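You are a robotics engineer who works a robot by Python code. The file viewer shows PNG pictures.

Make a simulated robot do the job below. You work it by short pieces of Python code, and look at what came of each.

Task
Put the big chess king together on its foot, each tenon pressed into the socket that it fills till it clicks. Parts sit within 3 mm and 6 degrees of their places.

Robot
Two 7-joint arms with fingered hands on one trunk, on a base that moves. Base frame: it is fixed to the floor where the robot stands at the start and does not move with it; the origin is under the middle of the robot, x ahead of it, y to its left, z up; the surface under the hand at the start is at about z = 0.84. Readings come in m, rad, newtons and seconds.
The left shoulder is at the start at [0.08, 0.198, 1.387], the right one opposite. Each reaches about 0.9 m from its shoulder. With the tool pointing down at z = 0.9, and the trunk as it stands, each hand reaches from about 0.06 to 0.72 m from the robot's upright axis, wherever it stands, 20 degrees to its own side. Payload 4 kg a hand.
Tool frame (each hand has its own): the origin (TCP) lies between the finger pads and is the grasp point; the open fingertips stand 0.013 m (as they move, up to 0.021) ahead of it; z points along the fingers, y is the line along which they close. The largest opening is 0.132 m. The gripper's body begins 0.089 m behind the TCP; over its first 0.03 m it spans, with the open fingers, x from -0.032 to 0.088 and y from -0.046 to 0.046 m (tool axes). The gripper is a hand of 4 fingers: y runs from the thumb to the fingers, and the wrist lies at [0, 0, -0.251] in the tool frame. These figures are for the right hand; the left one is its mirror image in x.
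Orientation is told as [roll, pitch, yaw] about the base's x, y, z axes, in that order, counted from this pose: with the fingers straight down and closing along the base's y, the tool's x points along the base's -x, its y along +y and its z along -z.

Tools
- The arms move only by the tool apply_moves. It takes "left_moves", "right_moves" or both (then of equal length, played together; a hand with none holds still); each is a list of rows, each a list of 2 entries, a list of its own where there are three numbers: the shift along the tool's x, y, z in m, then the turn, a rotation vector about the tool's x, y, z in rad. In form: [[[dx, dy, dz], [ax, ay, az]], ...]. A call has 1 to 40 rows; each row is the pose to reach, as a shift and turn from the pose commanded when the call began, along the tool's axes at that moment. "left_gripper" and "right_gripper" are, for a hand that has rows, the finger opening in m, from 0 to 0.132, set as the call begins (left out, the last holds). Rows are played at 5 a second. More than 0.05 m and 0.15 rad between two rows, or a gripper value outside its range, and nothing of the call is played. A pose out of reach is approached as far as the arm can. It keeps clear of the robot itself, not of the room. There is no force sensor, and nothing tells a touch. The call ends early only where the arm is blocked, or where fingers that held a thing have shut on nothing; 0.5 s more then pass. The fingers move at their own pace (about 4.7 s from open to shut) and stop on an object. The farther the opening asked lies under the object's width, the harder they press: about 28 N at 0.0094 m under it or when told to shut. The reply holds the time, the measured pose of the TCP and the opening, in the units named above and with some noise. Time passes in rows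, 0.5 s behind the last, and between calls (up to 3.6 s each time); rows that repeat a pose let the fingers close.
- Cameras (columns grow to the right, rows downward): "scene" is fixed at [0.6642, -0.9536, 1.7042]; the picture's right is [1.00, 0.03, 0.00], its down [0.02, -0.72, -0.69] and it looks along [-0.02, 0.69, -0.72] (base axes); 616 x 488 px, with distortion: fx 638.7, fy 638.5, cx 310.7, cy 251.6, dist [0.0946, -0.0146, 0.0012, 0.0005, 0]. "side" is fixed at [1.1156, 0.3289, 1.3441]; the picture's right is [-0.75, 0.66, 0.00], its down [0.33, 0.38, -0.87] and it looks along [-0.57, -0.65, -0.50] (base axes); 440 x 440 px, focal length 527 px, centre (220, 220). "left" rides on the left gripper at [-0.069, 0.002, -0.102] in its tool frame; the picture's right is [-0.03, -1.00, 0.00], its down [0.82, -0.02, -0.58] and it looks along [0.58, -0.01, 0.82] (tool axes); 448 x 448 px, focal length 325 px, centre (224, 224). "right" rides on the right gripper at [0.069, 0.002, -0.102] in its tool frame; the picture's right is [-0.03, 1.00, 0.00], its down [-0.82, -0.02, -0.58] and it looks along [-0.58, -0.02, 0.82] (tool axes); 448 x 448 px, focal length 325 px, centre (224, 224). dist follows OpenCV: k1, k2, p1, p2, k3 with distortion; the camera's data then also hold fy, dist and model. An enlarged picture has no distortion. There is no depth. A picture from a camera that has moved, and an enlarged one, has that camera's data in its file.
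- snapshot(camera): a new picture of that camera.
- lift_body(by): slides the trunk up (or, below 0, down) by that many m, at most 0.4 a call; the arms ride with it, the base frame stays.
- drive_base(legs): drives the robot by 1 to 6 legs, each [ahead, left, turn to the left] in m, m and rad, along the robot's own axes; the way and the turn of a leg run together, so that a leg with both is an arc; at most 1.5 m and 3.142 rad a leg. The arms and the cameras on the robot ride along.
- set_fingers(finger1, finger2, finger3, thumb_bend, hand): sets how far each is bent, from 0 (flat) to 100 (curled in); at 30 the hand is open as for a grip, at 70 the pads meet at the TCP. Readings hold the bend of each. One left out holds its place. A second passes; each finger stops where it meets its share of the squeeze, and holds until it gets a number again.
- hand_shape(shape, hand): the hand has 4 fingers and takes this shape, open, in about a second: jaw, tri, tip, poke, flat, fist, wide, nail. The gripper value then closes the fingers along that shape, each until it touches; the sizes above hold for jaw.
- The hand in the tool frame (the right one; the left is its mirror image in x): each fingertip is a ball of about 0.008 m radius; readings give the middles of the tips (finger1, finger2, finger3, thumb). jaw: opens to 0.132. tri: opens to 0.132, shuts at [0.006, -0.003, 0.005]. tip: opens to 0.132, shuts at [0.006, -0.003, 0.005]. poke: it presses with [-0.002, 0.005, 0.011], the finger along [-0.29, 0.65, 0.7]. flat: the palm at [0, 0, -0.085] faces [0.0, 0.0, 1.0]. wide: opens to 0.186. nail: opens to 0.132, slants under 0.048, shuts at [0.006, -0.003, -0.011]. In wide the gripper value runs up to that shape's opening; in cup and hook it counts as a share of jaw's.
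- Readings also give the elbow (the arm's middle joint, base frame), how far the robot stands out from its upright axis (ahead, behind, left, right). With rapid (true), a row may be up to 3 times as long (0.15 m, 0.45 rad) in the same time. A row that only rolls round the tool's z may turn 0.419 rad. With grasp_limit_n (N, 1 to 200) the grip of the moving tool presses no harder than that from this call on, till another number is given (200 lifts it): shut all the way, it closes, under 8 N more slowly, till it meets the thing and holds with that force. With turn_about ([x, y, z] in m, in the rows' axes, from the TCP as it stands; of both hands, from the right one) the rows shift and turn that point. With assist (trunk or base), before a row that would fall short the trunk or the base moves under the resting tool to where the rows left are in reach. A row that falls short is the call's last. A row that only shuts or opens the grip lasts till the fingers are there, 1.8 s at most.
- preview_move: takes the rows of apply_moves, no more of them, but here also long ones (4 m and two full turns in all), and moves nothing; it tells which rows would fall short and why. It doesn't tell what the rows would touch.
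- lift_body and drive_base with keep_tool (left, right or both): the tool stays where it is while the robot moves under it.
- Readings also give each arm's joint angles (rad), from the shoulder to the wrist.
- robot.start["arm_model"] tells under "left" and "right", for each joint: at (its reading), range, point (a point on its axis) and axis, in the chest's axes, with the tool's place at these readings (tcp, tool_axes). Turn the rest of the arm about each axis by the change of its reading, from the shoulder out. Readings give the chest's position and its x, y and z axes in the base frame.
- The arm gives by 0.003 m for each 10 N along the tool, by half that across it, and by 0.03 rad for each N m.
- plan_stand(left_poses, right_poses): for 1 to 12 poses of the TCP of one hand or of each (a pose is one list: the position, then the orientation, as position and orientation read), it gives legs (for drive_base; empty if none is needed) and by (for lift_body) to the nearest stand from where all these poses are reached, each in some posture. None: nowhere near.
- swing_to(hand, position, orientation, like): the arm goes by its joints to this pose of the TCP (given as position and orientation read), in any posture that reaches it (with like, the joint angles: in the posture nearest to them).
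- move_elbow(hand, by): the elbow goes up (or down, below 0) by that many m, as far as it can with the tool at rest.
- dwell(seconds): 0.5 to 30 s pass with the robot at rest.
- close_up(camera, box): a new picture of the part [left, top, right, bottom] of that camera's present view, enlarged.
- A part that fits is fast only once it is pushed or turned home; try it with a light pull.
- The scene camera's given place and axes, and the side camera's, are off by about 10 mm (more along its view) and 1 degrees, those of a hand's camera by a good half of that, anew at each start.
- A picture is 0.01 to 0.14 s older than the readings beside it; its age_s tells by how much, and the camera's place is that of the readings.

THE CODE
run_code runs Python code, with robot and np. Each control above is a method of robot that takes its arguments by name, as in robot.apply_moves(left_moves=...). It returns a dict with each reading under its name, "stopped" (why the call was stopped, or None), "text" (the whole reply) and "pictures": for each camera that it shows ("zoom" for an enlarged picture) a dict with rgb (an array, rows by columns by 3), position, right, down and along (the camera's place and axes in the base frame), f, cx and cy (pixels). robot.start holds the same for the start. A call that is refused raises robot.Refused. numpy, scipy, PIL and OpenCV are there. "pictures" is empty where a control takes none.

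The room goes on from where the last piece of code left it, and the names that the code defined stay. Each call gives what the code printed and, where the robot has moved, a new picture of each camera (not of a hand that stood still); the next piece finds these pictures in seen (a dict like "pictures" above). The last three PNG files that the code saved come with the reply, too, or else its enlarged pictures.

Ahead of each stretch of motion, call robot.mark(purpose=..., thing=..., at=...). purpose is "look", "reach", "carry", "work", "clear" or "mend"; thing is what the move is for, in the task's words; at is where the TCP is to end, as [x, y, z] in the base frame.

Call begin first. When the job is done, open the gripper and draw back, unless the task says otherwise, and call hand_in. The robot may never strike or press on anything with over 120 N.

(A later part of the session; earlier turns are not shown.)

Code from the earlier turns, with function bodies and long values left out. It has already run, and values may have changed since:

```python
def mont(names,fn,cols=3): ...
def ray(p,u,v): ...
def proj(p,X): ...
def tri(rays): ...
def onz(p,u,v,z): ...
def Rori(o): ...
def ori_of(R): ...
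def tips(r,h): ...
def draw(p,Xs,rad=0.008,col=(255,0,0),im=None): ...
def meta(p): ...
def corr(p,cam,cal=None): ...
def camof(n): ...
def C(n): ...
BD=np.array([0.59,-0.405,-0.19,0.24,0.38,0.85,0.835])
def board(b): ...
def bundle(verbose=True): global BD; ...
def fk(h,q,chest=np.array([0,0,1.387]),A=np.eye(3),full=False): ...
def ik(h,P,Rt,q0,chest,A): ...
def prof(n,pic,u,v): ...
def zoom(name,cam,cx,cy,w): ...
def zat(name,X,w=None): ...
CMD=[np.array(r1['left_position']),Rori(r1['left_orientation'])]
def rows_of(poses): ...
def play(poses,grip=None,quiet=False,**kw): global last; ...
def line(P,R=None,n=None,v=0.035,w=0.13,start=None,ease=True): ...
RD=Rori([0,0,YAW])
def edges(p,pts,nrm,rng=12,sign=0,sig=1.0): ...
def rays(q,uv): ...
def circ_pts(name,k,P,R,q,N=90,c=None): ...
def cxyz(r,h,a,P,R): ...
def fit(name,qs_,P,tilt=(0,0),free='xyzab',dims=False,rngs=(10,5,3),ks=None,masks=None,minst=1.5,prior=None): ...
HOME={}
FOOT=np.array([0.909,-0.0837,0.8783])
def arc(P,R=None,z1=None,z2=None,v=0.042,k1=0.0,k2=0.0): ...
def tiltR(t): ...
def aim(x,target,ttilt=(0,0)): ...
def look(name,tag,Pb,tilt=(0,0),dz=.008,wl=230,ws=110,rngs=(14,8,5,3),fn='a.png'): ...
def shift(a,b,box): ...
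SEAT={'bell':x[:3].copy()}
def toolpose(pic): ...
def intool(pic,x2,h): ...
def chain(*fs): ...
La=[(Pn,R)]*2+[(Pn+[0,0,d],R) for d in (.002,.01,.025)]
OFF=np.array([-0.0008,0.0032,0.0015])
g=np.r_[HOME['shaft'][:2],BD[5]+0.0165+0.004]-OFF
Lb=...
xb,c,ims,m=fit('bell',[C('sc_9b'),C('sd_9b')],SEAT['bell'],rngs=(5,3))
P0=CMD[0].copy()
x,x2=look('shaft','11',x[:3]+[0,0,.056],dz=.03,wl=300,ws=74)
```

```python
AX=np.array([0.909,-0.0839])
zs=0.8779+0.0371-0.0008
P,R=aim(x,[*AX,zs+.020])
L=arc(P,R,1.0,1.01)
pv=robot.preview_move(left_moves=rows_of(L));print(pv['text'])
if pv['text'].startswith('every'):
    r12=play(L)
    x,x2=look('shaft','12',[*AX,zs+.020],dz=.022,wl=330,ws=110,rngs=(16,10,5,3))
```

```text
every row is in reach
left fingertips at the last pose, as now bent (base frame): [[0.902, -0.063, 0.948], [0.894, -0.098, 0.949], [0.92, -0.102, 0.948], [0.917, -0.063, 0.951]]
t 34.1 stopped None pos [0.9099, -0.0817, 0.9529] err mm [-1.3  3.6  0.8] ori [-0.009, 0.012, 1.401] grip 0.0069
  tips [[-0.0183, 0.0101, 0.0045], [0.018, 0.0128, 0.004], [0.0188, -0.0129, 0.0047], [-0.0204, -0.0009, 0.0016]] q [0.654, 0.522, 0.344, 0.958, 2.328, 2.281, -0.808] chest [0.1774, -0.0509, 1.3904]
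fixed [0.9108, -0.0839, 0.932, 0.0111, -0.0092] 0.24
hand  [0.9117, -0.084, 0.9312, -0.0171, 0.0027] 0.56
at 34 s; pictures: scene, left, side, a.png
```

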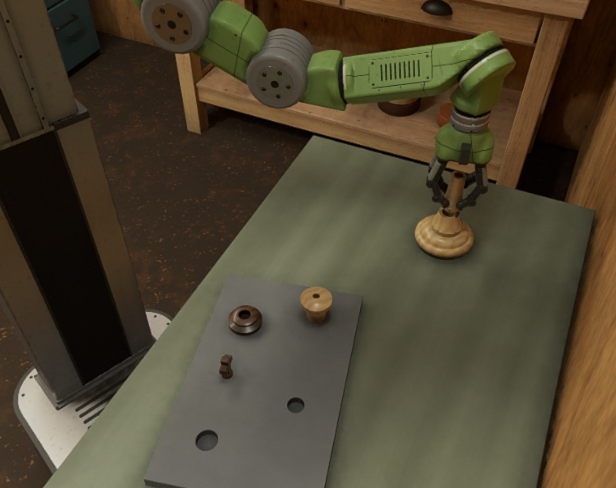

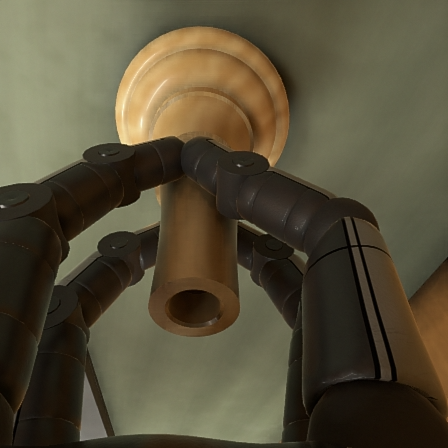

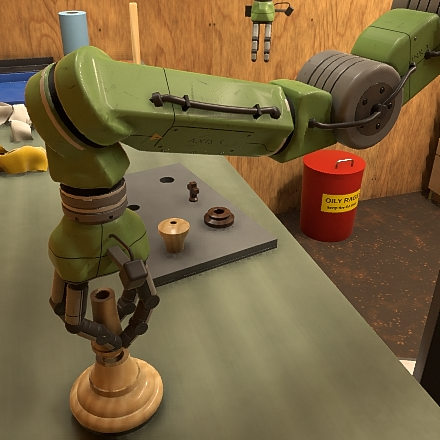

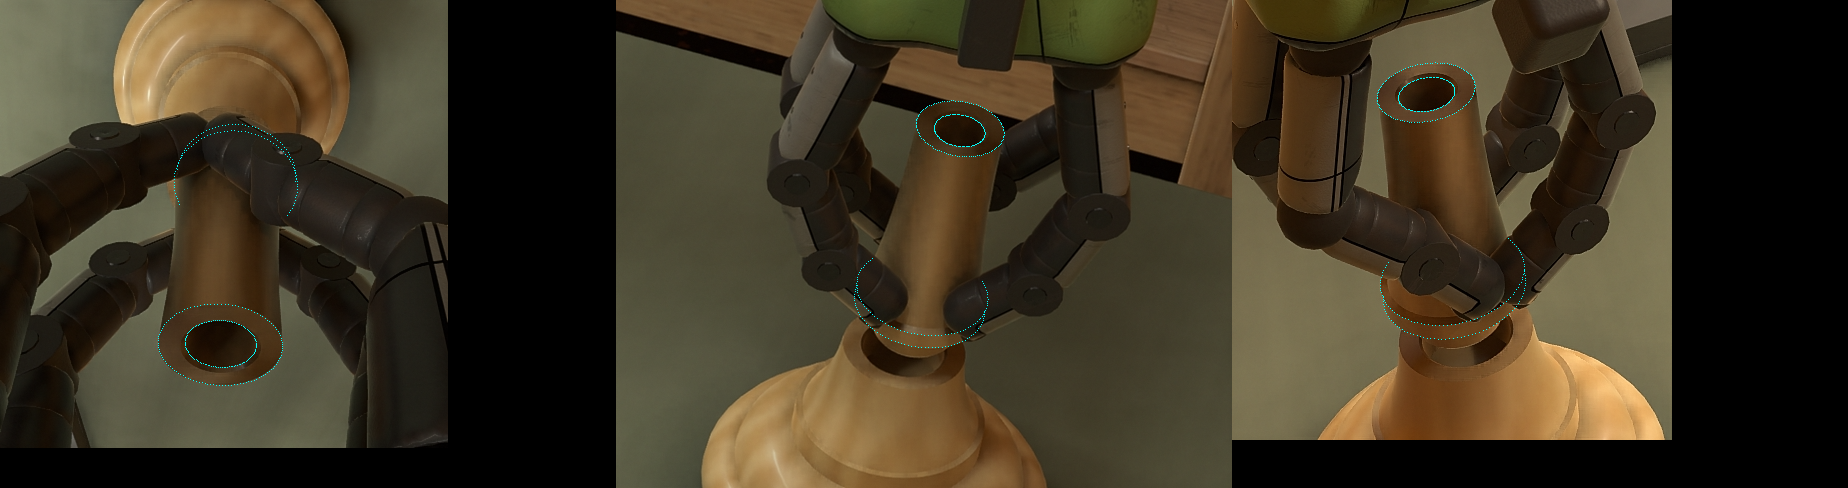

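```python
P,R=aim(x,[*AX,zs])
robot.mark(purpose='work',thing='tenon of the shaft into the socket of the bell-shaped part',at=P.tolist())
r13=play([(P+[0,0,d],R) for d in (.016,.014,.011,.008,.005,.0025,0)])
x,x2=look('shaft','13',[*AX,zs+.001],dz=.022,wl=330,ws=110,rngs=(12,8,5,3))
```

```text
t 36.0 stopped None pos [0.9074, -0.0807, 0.9364] err mm [-1.8  4.4  2. ] ori [-0.024, 0.018, 1.4] grip 0.0065
  tips [[-0.0183, 0.0101, 0.0045], [0.018, 0.0128, 0.004], [0.0173, -0.0129, 0.0058], [-0.02, -0.0013, 0.0008]] q [0.654, 0.508, 0.312, 0.974, 2.377, 2.211, -0.764] chest [0.177, -0.05, 1.3904]
fixed [0.9088, -0.0842, 0.9152, 0.002, -0.0045] 0.26
hand  [0.9082, -0.0832, 0.9149, -0.0142, 0.0051] 0.41
at 36 s; pictures: scene, left, side, a.png
```

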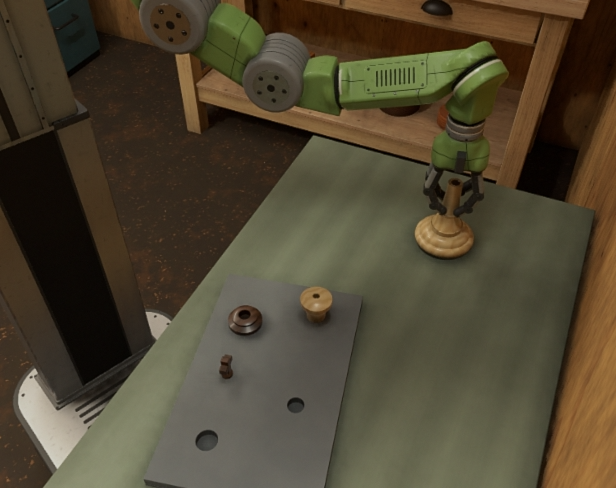

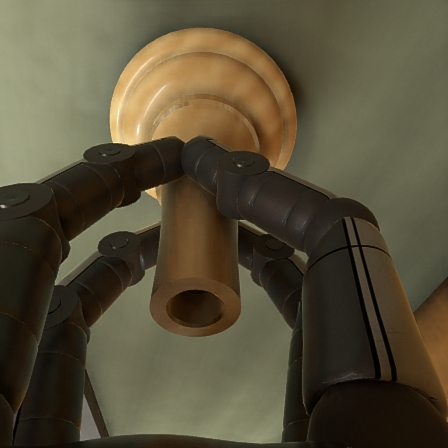

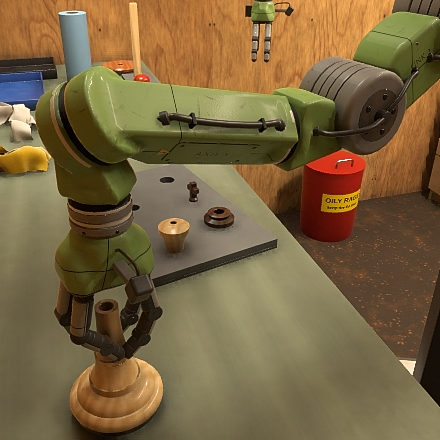

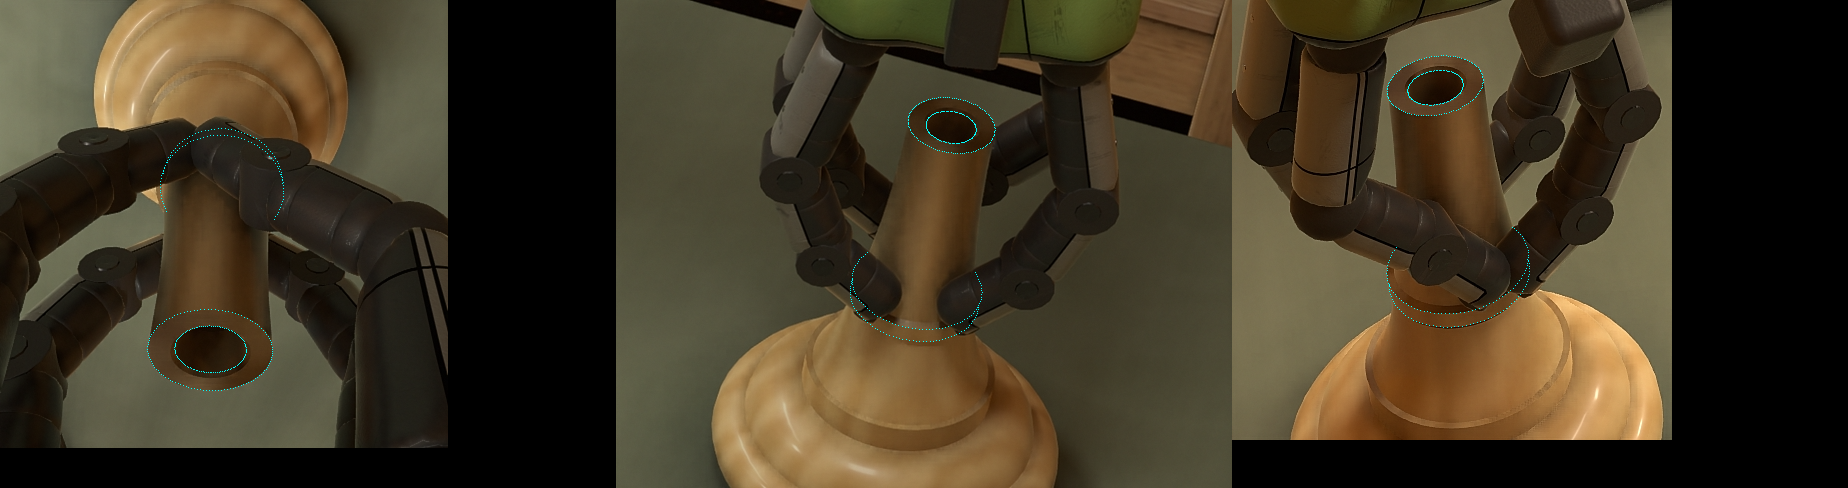

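```python
P0,R=CMD[0].copy(),CMD[1]
r14=play([(P0-[0,0,d],R) for d in (.002,.004,.006,.008)])
x,x2=look('shaft','14',[*AX,zs+.001],dz=.022,wl=330,ws=110,rngs=(8,5,3))
print(toolpose('l_13')[0],toolpose('l_14')[0])
```

```text
t 37.0 stopped None pos [0.9086, -0.082, 0.9343] err mm [-0.6  3.1  7.9] ori [-0.029, 0.017, 1.4] grip 0.0065
  tips [[-0.0183, 0.0101, 0.0045], [0.018, 0.0128, 0.004], [0.018, -0.0129, 0.005], [-0.0204, -0.0009, 0.0009]] q [0.654, 0.518, 0.3, 0.967, 2.389, 2.19, -0.75] chest [0.1748, -0.0487, 1.3918]
fixed [0.909, -0.084, 0.9142, 0.0008, -0.0032] 0.24
hand  [0.9091, -0.0838, 0.9152, -0.0073, 0.0486] 0.69
[ 0.90703596 -0.08094433  0.93686944] [ 0.90747321 -0.08026973  0.93464704]
at 37 s; pictures: scene, side, a.png
```

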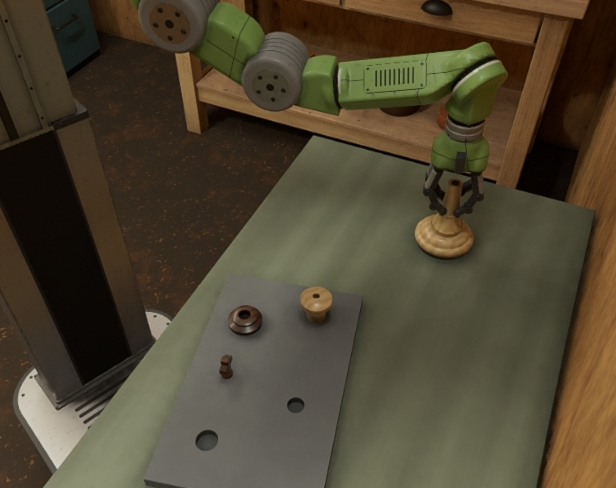

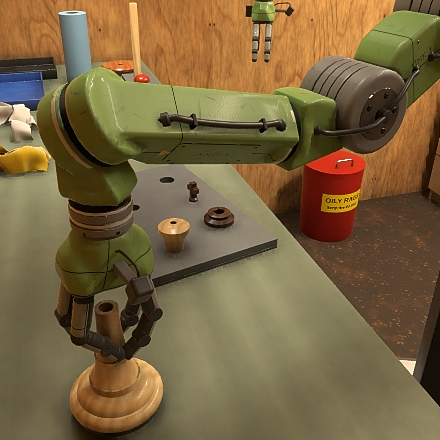

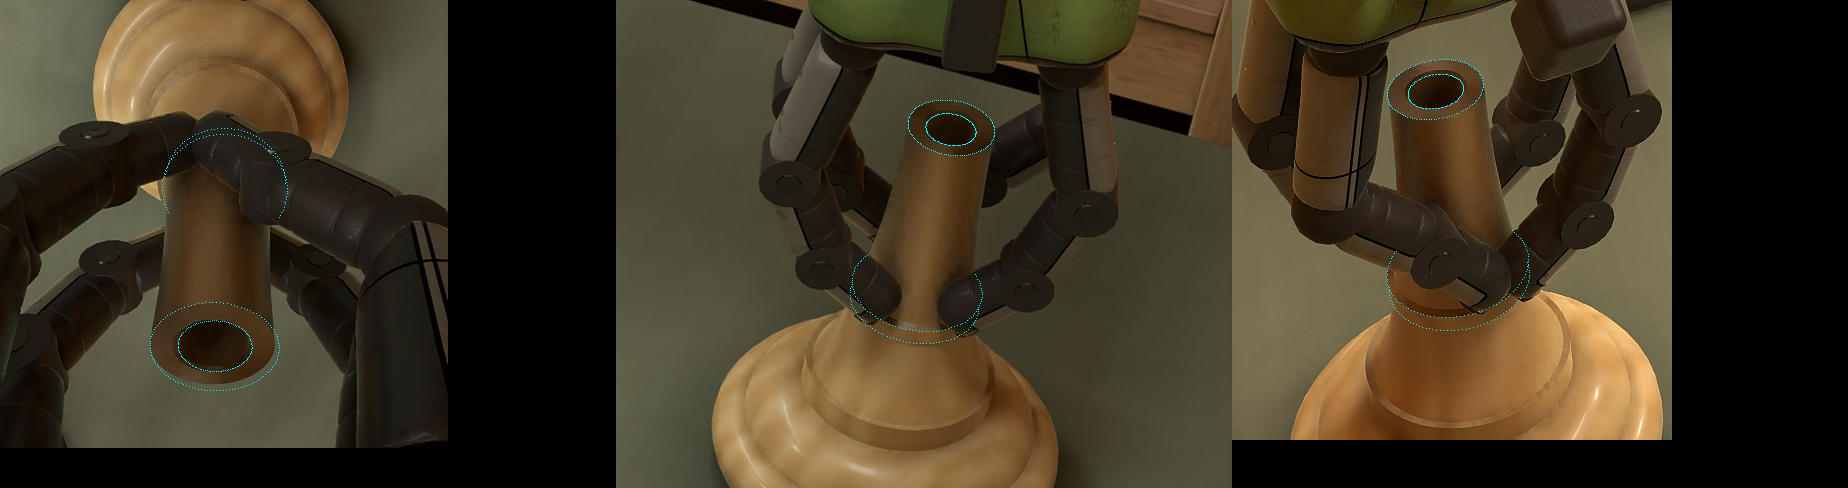

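```python
robot.mark(purpose='work',thing='light pull on the shaft',at=(P0+[0,0,.0025]).tolist())
r15=play([(P0+[0,0,d],R) for d in (-.004,0,.0015,.0025)])
x,x2=look('shaft','15',[*AX,zs+.001],dz=.022,wl=330,ws=110,rngs=(8,5,3))
print(toolpose('l_15')[0])
```

```text
t 38.1 stopped None pos [0.9084, -0.0824, 0.9346] err mm [-0.8  2.7 -2.3] ori [-0.021, 0.018, 1.399] grip 0.0067
  tips [[-0.0183, 0.0101, 0.0045], [0.018, 0.0128, 0.004], [0.0179, -0.0143, 0.0048], [-0.0204, -0.0009, 0.0009]] q [0.654, 0.506, 0.316, 0.974, 2.375, 2.215, -0.766] chest [0.1782, -0.05, 1.3913]
fixed [0.9088, -0.0843, 0.9144, -0.0004, -0.0066] 0.25
hand  [0.9095, -0.0835, 0.914, -0.0083, 0.008] 0.36
[ 0.90878508 -0.08069583  0.93619248]
at 38 s; pictures: scene, side, a.png
```

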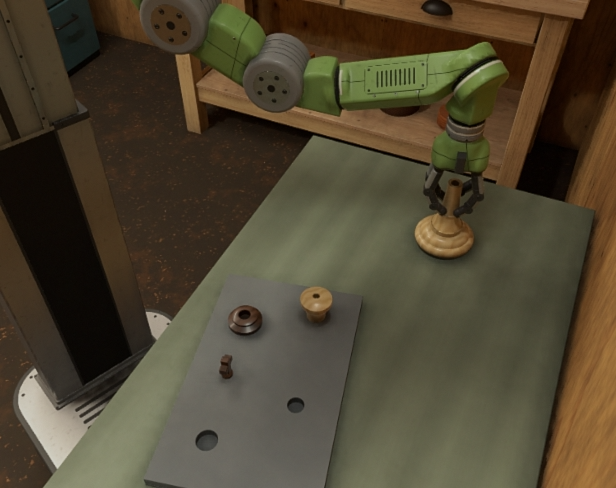

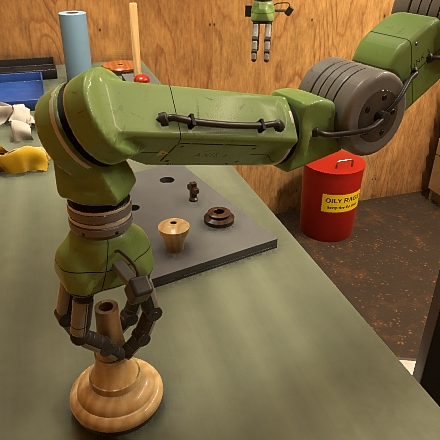

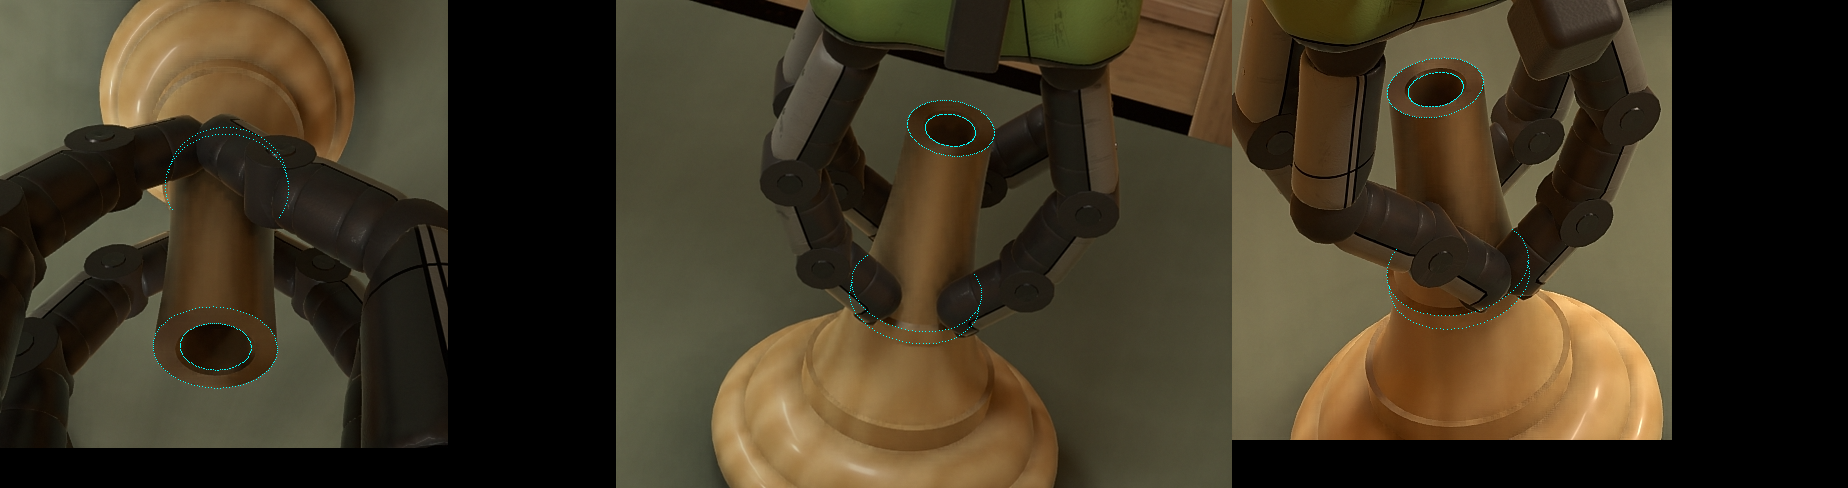

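```python
sb=shift('sd_14','sd_15',(60,350,420,435));st=shift('sd_14','sd_15',(160,65,248,125));print('bell/foot',sb,'shaft top',st,'scene',shift('sc_14','sc_15',(90,360,450,480)),shift('sc_14','sc_15',(296,104,376,160)))
Pn=P0-[0,0,.0005]
La=[(Pn,R)]*3+[(Pn+[0,0,d],R) for d in (.003,.012,.028,.048,.066)]
g=np.r_[HOME['collar'][:2],BD[5]+0.0105+0.005]-OFF-[0,0,.0005]
robot.mark(purpose='clear',thing='shaft on the king',at=La[-1][0].tolist())
play(La,grip=0.066,quiet=True)
robot.mark(purpose='reach',thing='dark collar of the chess king',at=g.tolist())
Lb=chain(lambda:arc(np.r_[g[:2],0.915],RD,1.06,1.0)[:-2],lambda:[(np.r_[g[:2],z],RD) for z in (0.917,0.90,0.887,0.878,g[2]+.001)])
print(np.round([l[0] for l in Lb],3).tolist())
pv=robot.preview_move(left_moves=rows_of(Lb));print(pv['text'])
if pv['text'].startswith('every'):
    r16=play(Lb)
    x,x2=look('collar','16',HOME['collar'],dz=.015,wl=260,ws=74)
    print(intool('l_16',x2,0.0105))
    zat('sc_16b',np.r_[AX,zs+.025]);zat('sd_16b',np.r_[AX,zs+.028],100)
    xb,c,ims,m=fit('shaft',[C('sc_16b'),C('sd_16b')],np.r_[AX,zs],rngs=(8,5,3));print(xb.round(4).tolist(),m);mont(ims,'b.png',2)
```

```text
bell/foot (array([ 0.09, -1.01]), 0.999) shaft top (array([-0.1 , -1.76]), 0.993) scene (array([-0.28,  0.03]), 1.0) (array([-0.45,  0.45]), 0.996)
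t 40.1 stopped None pos [0.9083, -0.0813, 0.9999] err mm [-0.9  3.8 -0. ] ori [-0.023, 0.018, 1.398] grip 0.0666
[[0.902, -0.089, 1.013], [0.878, -0.104, 1.021], [0.844, -0.124, 1.024], [0.811, -0.145, 1.023], [0.777, -0.166, 1.02], [0.744, -0.186, 1.014], [0.71, -0.206, 1.007], [0.677, -0.226, 0.998], [0.645, -0.246, 0.988], [0.613, -0.265, 0.974], [0.583, -0.284, 0.957], [0.563, -0.296, 0.938], [0.554, -0.301, 0.917], [0.554, -0.301, 0.9], [0.554, -0.301, 0.887], [0.554, -0.301, 0.878], [0.554, -0.301, 0.873]]
every row is in reach
left fingertips at the last pose, as now bent (base frame): [[0.516, -0.274, 0.869], [0.51, -0.309, 0.869], [0.591, -0.323, 0.869], [0.597, -0.287, 0.869]]
t 44.1 stopped None pos [0.553, -0.2995, 0.8746] err mm [-1.5  1.4  1.3] ori [-0.005, 0.002, 1.403] grip 0.0666
  tips [[-0.0178, 0.0409, 0.0045], [0.018, 0.041, 0.0048], [0.0182, -0.041, 0.0054], [-0.0191, -0.0408, 0.0056]] q [-0.229, -0.297, 0.773, 1.306, 2.351, 2.222, 0.112] chest [0.1749, -0.05, 1.3907]
fixed [0.5537, -0.2977, 0.8589, 0.0011, -0.0006] 0.29
hand  [0.5521, -0.2971, 0.8578, 0.005, 0.0023] 0.17
(array([-0.0017,  0.0005,  0.0068]), array([ 0.001, -0.01 , -1.   ]))
[0.9088, -0.084, 0.9142, 0.0014, -0.0018] 0.24432795718481887
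at 44 s; pictures: scene, left, side, a.png, b.png
```

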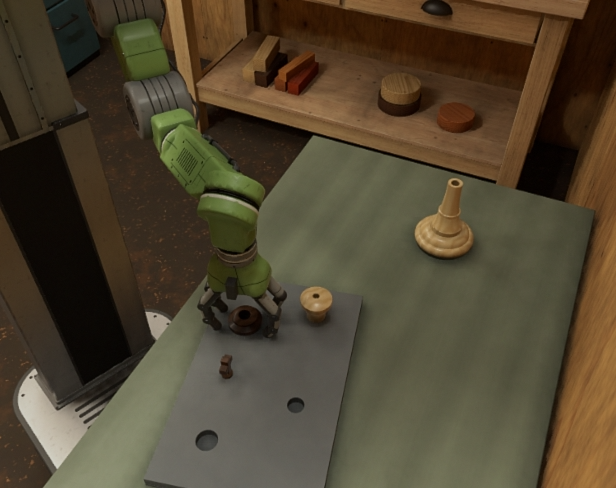

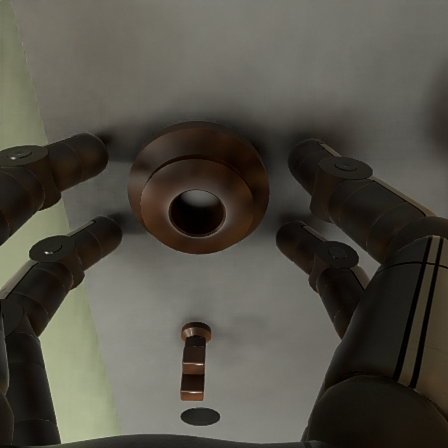

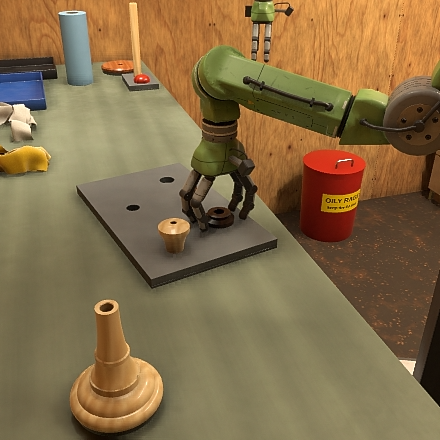

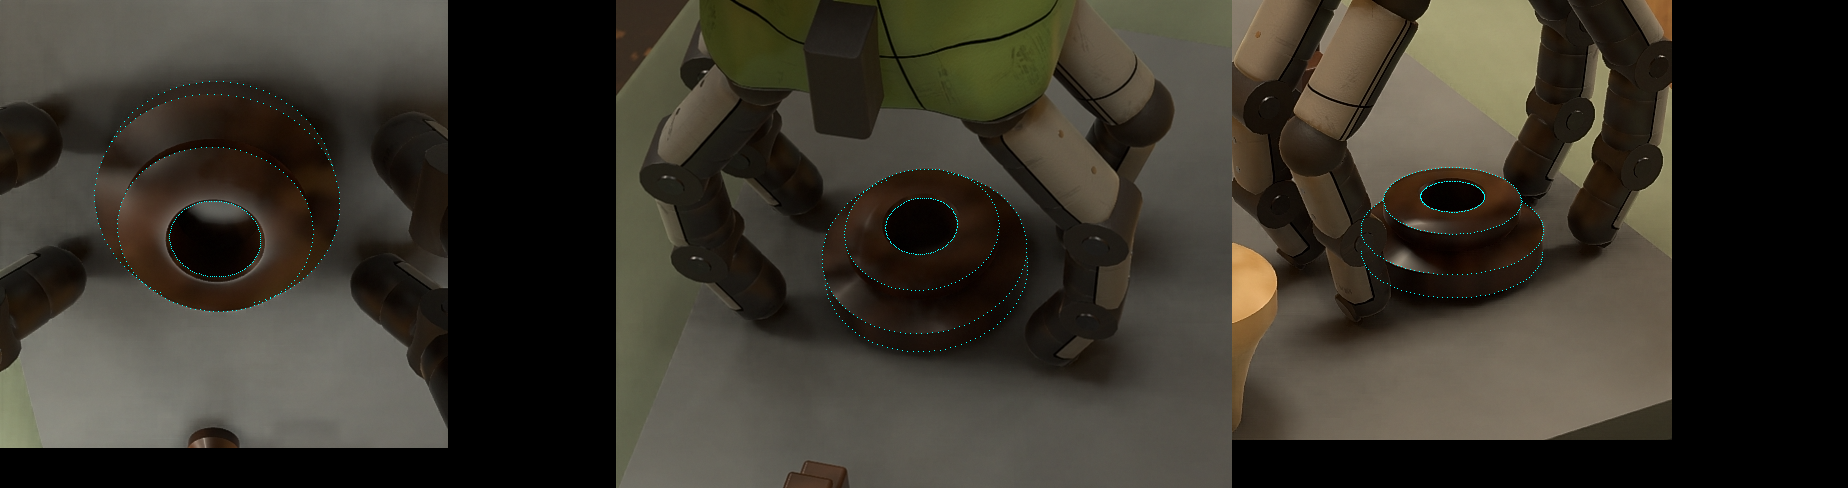

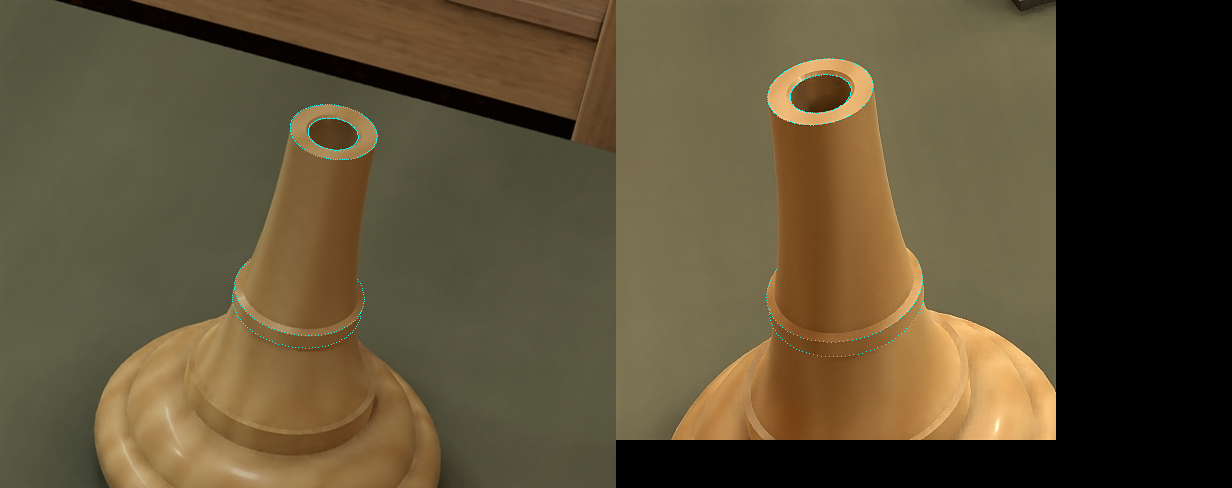

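```python
SEAT['shaft']=xb.copy()
g=CMD[0]+RD@np.array([-0.0015,0.0003,0.001])
r17=play([(g,RD)]*4,grip=0.03,grasp_limit_n=28)
if r17['left_grip_width']>0.035:
    robot.mark(purpose='carry',thing='dark collar of the chess king',at=[*AX,1.017])
    P0=CMD[0].copy()
    r18=play([(P0+[0,0,d],RD) for d in (.003,.009,.017,.032,.055,.075,.085)])
    x,x2=look('collar','18',HOME['collar']+[0,0,.085],dz=.01,wl=260,ws=74)
    print(intool('l_18',x2,0.0105))
```

```text
t 45.4 stopped None pos [0.5533, -0.2981, 0.8751] err mm [-1.2  1.2  2.8] ori [-0.005, 0.002, 1.403] grip 0.0397
  tips [[-0.0183, 0.0261, 0.0037], [0.0182, 0.0274, 0.0038], [0.0192, -0.0273, 0.0043], [-0.0206, -0.0236, 0.0043]] q [-0.227, -0.302, 0.773, 1.309, 2.353, 2.22, 0.11] chest [0.175, -0.0499, 1.3907]
t 47.3 stopped None pos [0.5539, -0.297, 0.9584] err mm [-0.6  2.3  1.1] ori [-0.005, 0.004, 1.403] grip 0.0385
  tips [[-0.0183, 0.0261, 0.0037], [0.0172, 0.0272, 0.0042], [0.0176, -0.0277, 0.0039], [-0.0184, -0.0214, 0.0024]] q [-0.223, -0.398, 1.072, 1.29, 2.112, 2.559, -0.133] chest [0.1749, -0.0499, 1.3907]
fixed [0.555, -0.2968, 0.945, -0.0045, -0.0095] 0.27
hand  [0.5544, -0.2961, 0.9428, 0.0007, -0.0094] 0.19
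(array([ 0.0007, -0.0003,  0.0046]), array([ 0.012, -0.009, -1.   ]))
at 47 s; pictures: scene, left, side, a.png
```

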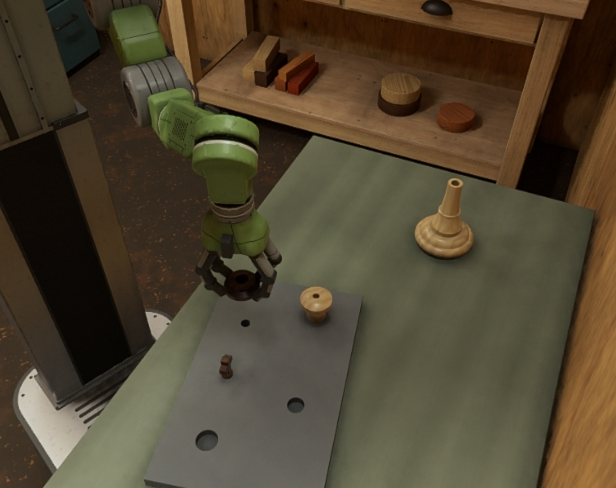

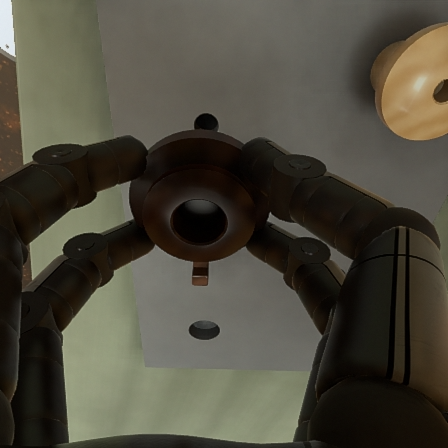

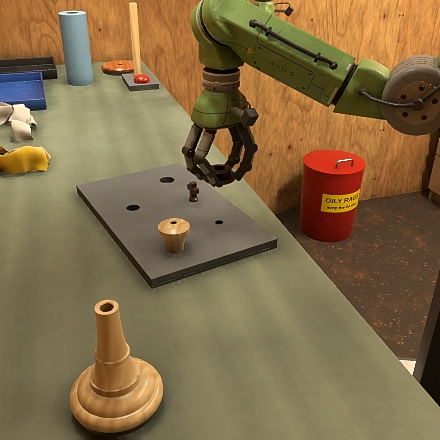

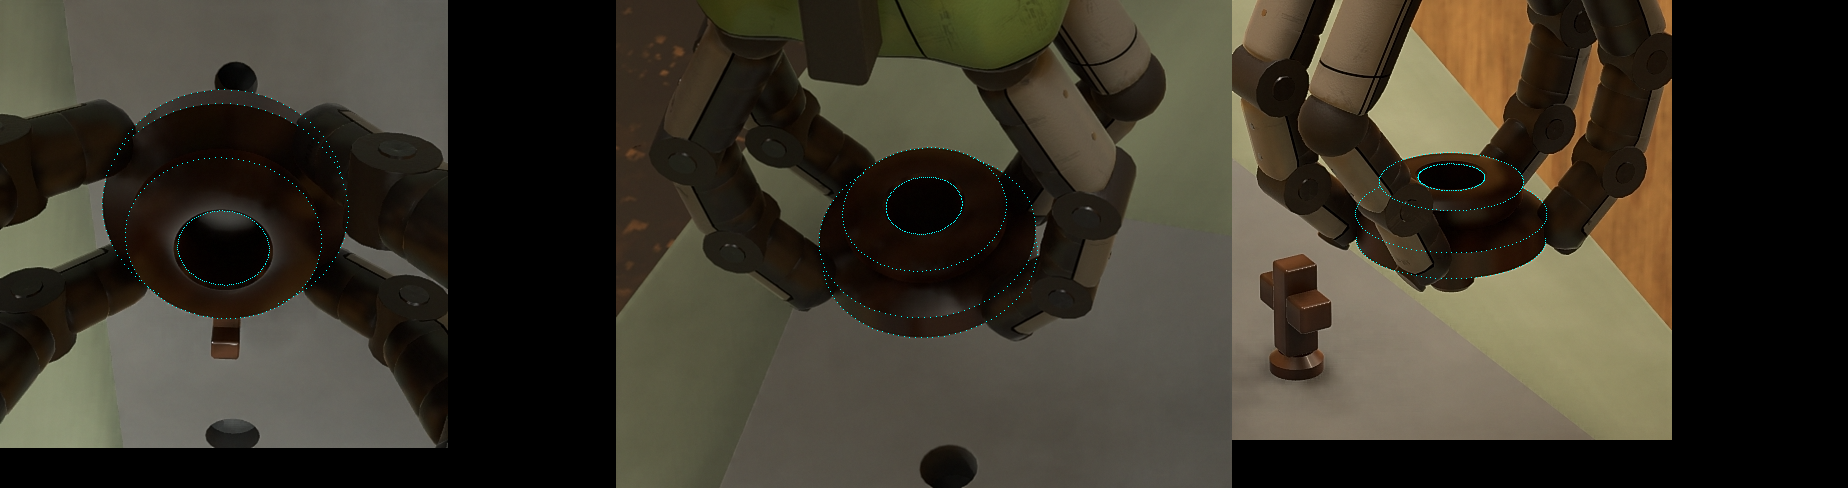

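```python
AX=np.array([0.9089,-0.0841])
zs=0.9142+0.0689-0.0008
P,R=aim(x,[*AX,zs+.022])
L=arc(P,R,1.02,1.09,k1=.08)
print(np.round([l[0] for l in L],3).tolist())
pv=robot.preview_move(left_moves=rows_of(L));print(pv['text'])
if pv['text'].startswith('every'):
    r19=play(L)
    x,x2=look('collar','19',[*AX,zs+.021],dz=.002,wl=280,ws=110,rngs=(16,10,5,3))
    print(intool('l_19',x2,0.0105))
```

```text
[[0.563, -0.294, 0.969], [0.584, -0.282, 0.985], [0.614, -0.264, 1.0], [0.645, -0.245, 1.012], [0.677, -0.226, 1.022], [0.709, -0.206, 1.031], [0.742, -0.187, 1.038], [0.775, -0.167, 1.043], [0.807, -0.147, 1.047], [0.84, -0.127, 1.048], [0.873, -0.108, 1.045], [0.897, -0.093, 1.036], [0.907, -0.087, 1.024], [0.908, -0.087, 1.017]]
every row is in reach
left fingertips at the last pose, as now bent (base frame): [[0.885, -0.062, 1.013], [0.879, -0.097, 1.014], [0.932, -0.106, 1.013], [0.932, -0.069, 1.014]]
t 50.6 stopped None pos [0.9075, -0.0857, 1.0163] err mm [-0.9  0.8 -0.3] ori [0.001, 0.013, 1.402] grip 0.038
  tips [[-0.0183, 0.0261, 0.0037], [0.0172, 0.0272, 0.0042], [0.0181, -0.027, 0.0041], [-0.0198, -0.0235, 0.0039]] q [0.648, 0.393, 0.904, 0.525, 2.316, 2.3, -0.813] chest [0.1781, -0.0499, 1.393]
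fixed [0.9083, -0.0859, 1.0018, 0.0009, -0.0054] 0.36
hand  [0.9072, -0.0844, 1.0008, 0.0098, 0.0024] 0.14
(array([ 0.0003, -0.0004,  0.0048]), array([ 0.01 , -0.007, -1.   ]))
at 51 s; pictures: scene, left, side, a.png
```

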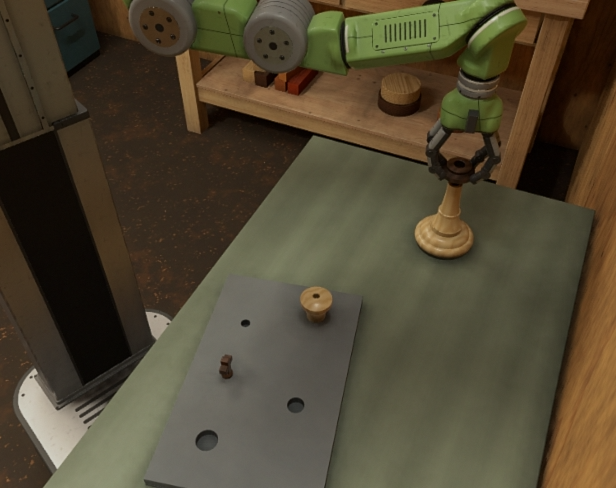

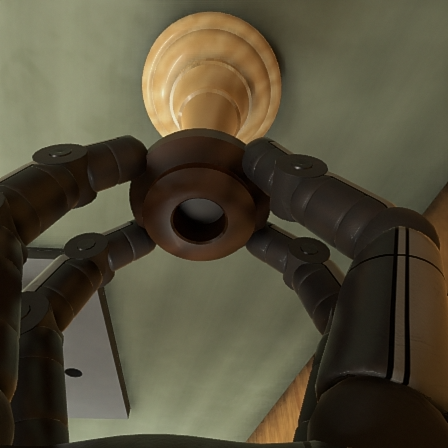

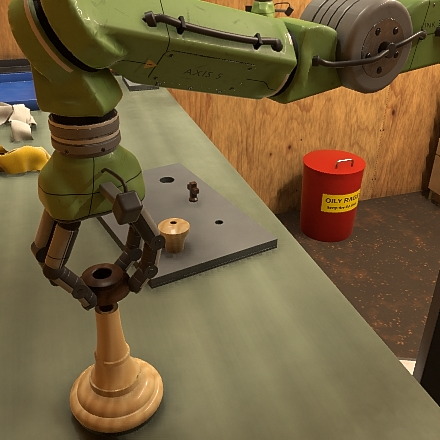

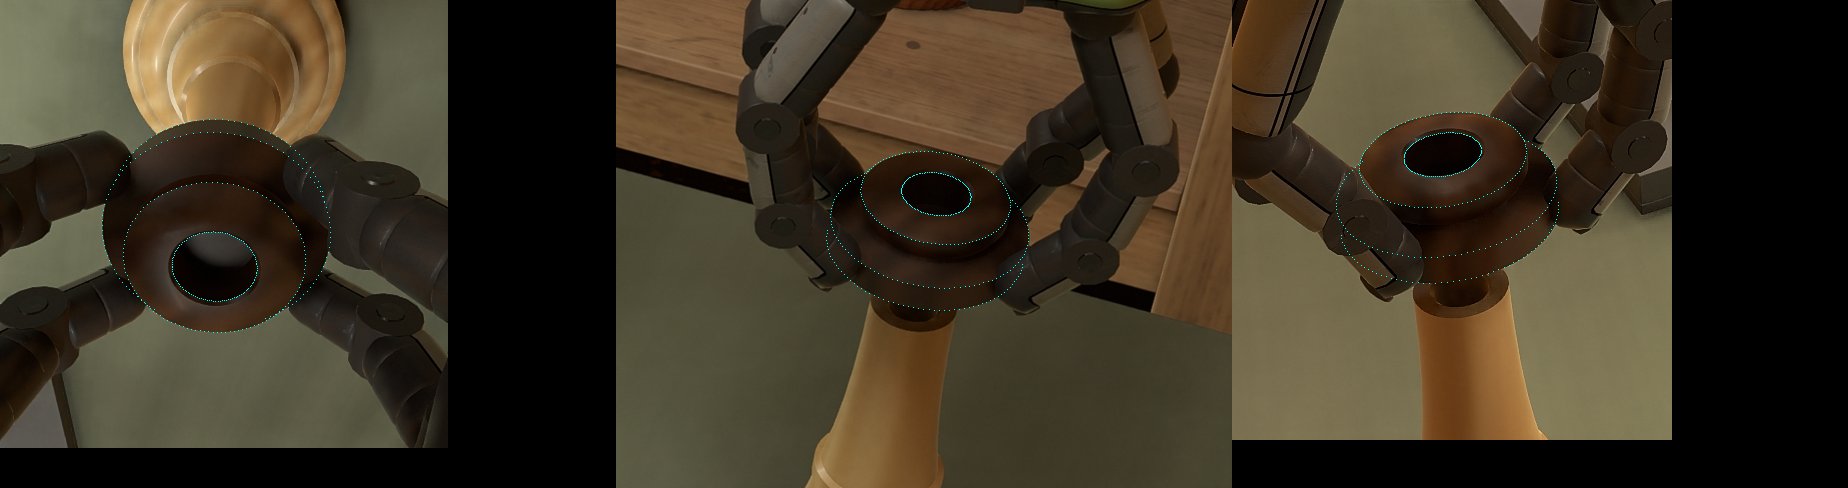

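```python
x[3:]=(0.003,-0.003)
P,R=aim(x,[0.909,-0.084,zs])
robot.mark(purpose='work',thing='tenon of the collar into the socket of the shaft',at=P.tolist())
r20=play([(P+[0,0,d],R) for d in (.017,.014,.011,.008,.005,.0025,0)])
x,x2=look('collar','20',[*AX,zs+.001],dz=-.002,wl=280,ws=120,rngs=(14,8,5,3))
print(intool('l_20',x2,0.0105))
```

```text
t 52.6 stopped None pos [0.9087, -0.0824, 0.9994] err mm [-0.4  2.2  2.3] ori [0.002, 0.015, 1.402] grip 0.0396
  tips [[-0.0183, 0.0261, 0.0037], [0.0172, 0.0272, 0.0042], [0.0181, -0.027, 0.0041], [-0.0203, -0.0247, 0.0041]] q [0.654, 0.396, 0.853, 0.543, 2.351, 2.248, -0.785] chest [0.1779, -0.0502, 1.3929]
fixed [0.9091, -0.0838, 0.9847, 0.0132, 0.0174] 0.25
hand  [0.9087, -0.0825, 0.9841, 0.0135, 0.0177] 0.15
(array([0.0007, 0.0001, 0.0049]), array([-0.005, -0.012, -1.   ]))
at 53 s; pictures: scene, left, side, a.png
```

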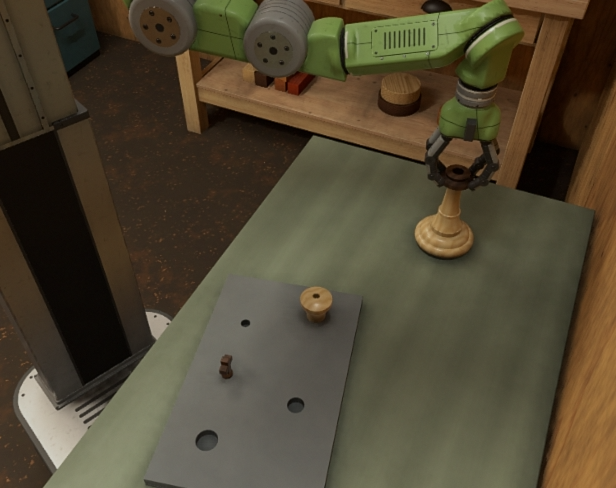

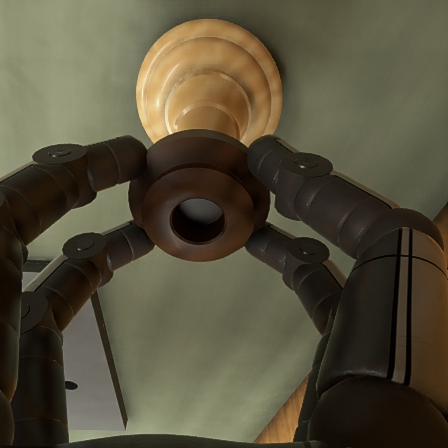

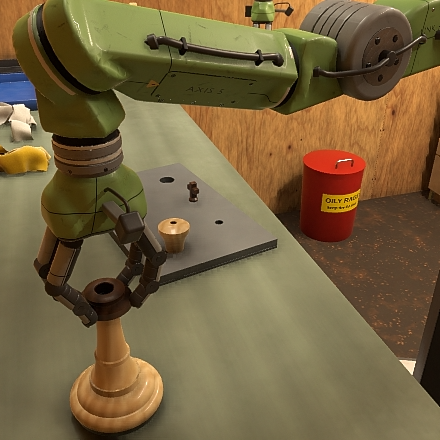

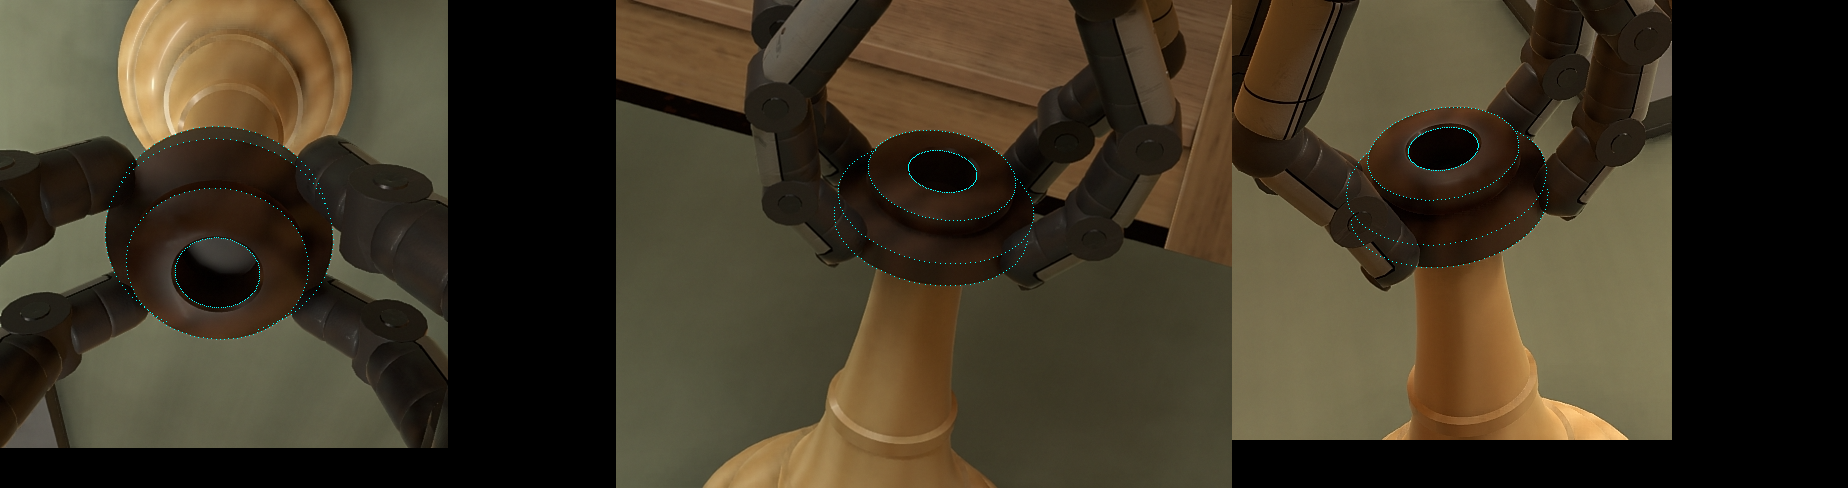

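```python
xx=x.copy();xx[3:]*=0.6
P0,R=aim(xx,x[:3])
r21=play([(P0-[0,0,d],R) for d in (.002,.004,.006,.008)])
x,x2=look('collar','21',[*AX,zs+.001],dz=-.002,wl=280,ws=120,rngs=(14,8,5,3))
print(intool('l_21',x2,0.0105))
```

```text
t 53.9 stopped None pos [0.909, -0.0816, 0.9955] err mm [0.  3.1 6.4] ori [-0.011, 0.002, 1.401] grip 0.0396
  tips [[-0.0183, 0.0261, 0.0037], [0.0172, 0.0272, 0.0042], [0.0181, -0.027, 0.0041], [-0.0203, -0.0247, 0.0041]] q [0.648, 0.393, 0.84, 0.555, 2.353, 2.225, -0.768] chest [0.1744, -0.0495, 1.3929]
fixed [0.9091, -0.0841, 0.9822, 0.0041, 0.0043] 0.26
hand  [0.9062, -0.0827, 0.9823, 0.0053, 0.0043] 0.14
(array([0.0007, 0.0002, 0.0045]), array([-0.004, -0.016, -1.   ]))
at 54 s; pictures: scene, side, a.png
```

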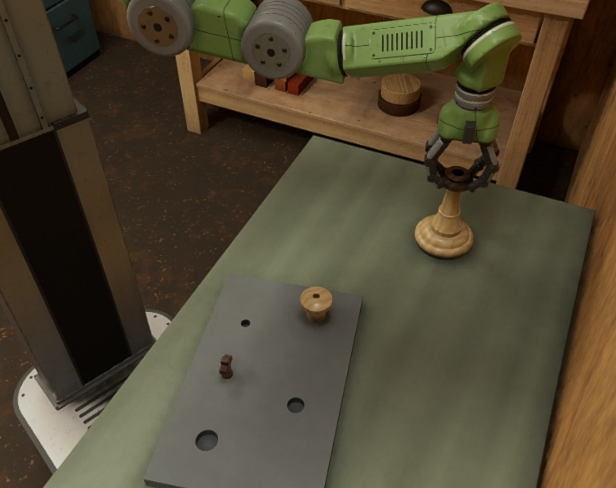

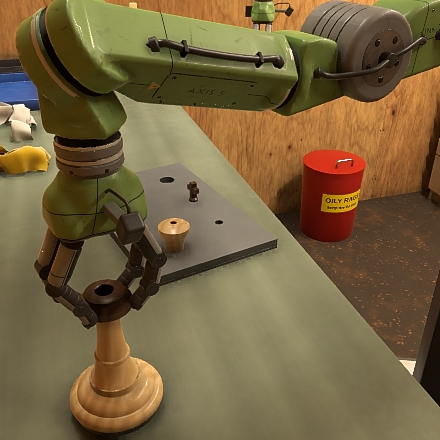

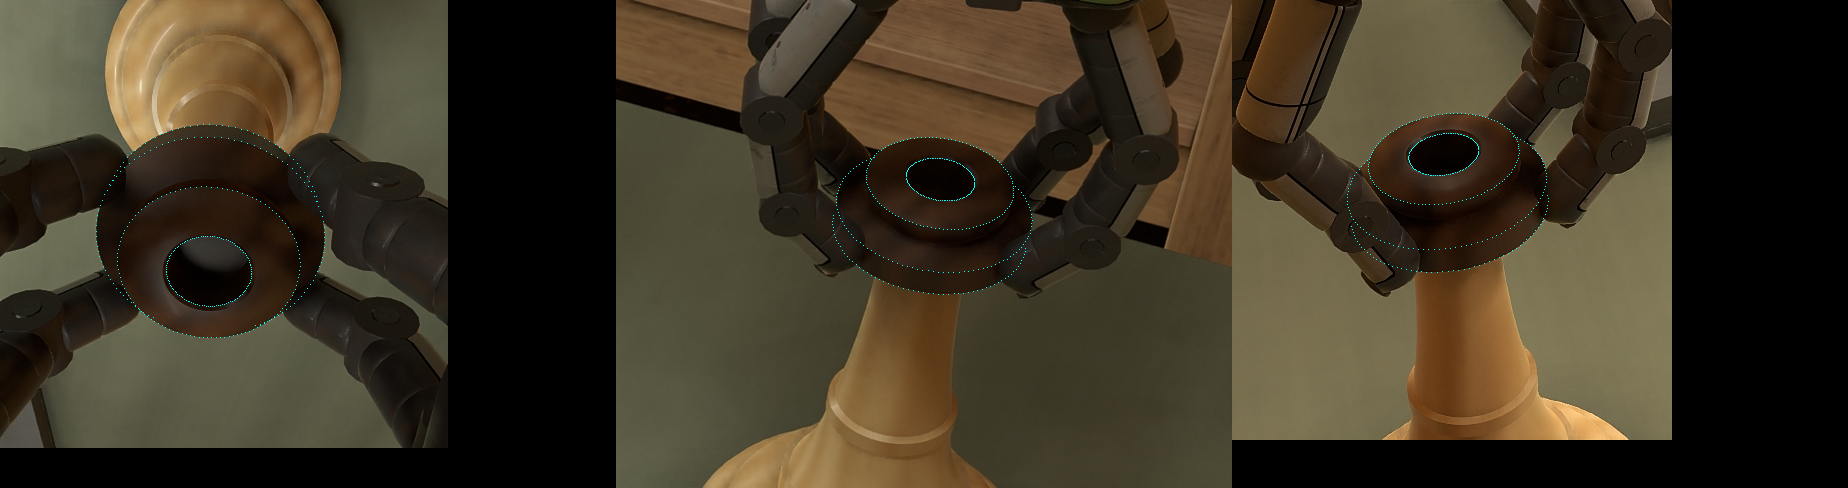

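```python
robot.mark(purpose='work',thing='light pull on the collar',at=(P0+[0,0,.0022]).tolist())
r22=play([(P0+[0,0,d],R) for d in (-.004,-.0005,.0012,.0022)])
x,x2=look('collar','22',[*AX,zs+.001],dz=-.002,wl=280,ws=120,rngs=(14,8,5,3))
print(intool('l_22',x2,0.0105))
print('below',shift('sd_21','sd_22',(160,320,320,430)),'collar',shift('sd_21','sd_22',(160,120,270,190)),'scene',shift('sc_21','sc_22',(200,370,360,470)),shift('sc_21','sc_22',(265,132,385,215)))
```

```text
t 55.2 stopped None pos [0.9091, -0.081, 0.9982] err mm [ 0.1  3.7 -1.1] ori [-0.003, 0.003, 1.402] grip 0.0396
  tips [[-0.0183, 0.0261, 0.0037], [0.0172, 0.0272, 0.0042], [0.0181, -0.027, 0.0041], [-0.0203, -0.0247, 0.0041]] q [0.649, 0.386, 0.857, 0.553, 2.342, 2.243, -0.78] chest [0.1781, -0.0504, 1.3926]
fixed [0.9092, -0.0834, 0.9825, 0.006, 0.0087] 0.25
hand  [0.9077, -0.0822, 0.9815, 0.0071, 0.0079] 0.16
(array([0.0007, 0.0002, 0.0051]), array([-0.007, -0.01 , -1.   ]))
below (array([ 0.4 , -0.02]), 0.999) collar (array([0.63, 0.75]), 0.999) scene (array([ 0.39, -1.76]), 0.999) (array([ 0.51, -2.43]), 0.999)
at 55 s; pictures: scene, side, a.png
```

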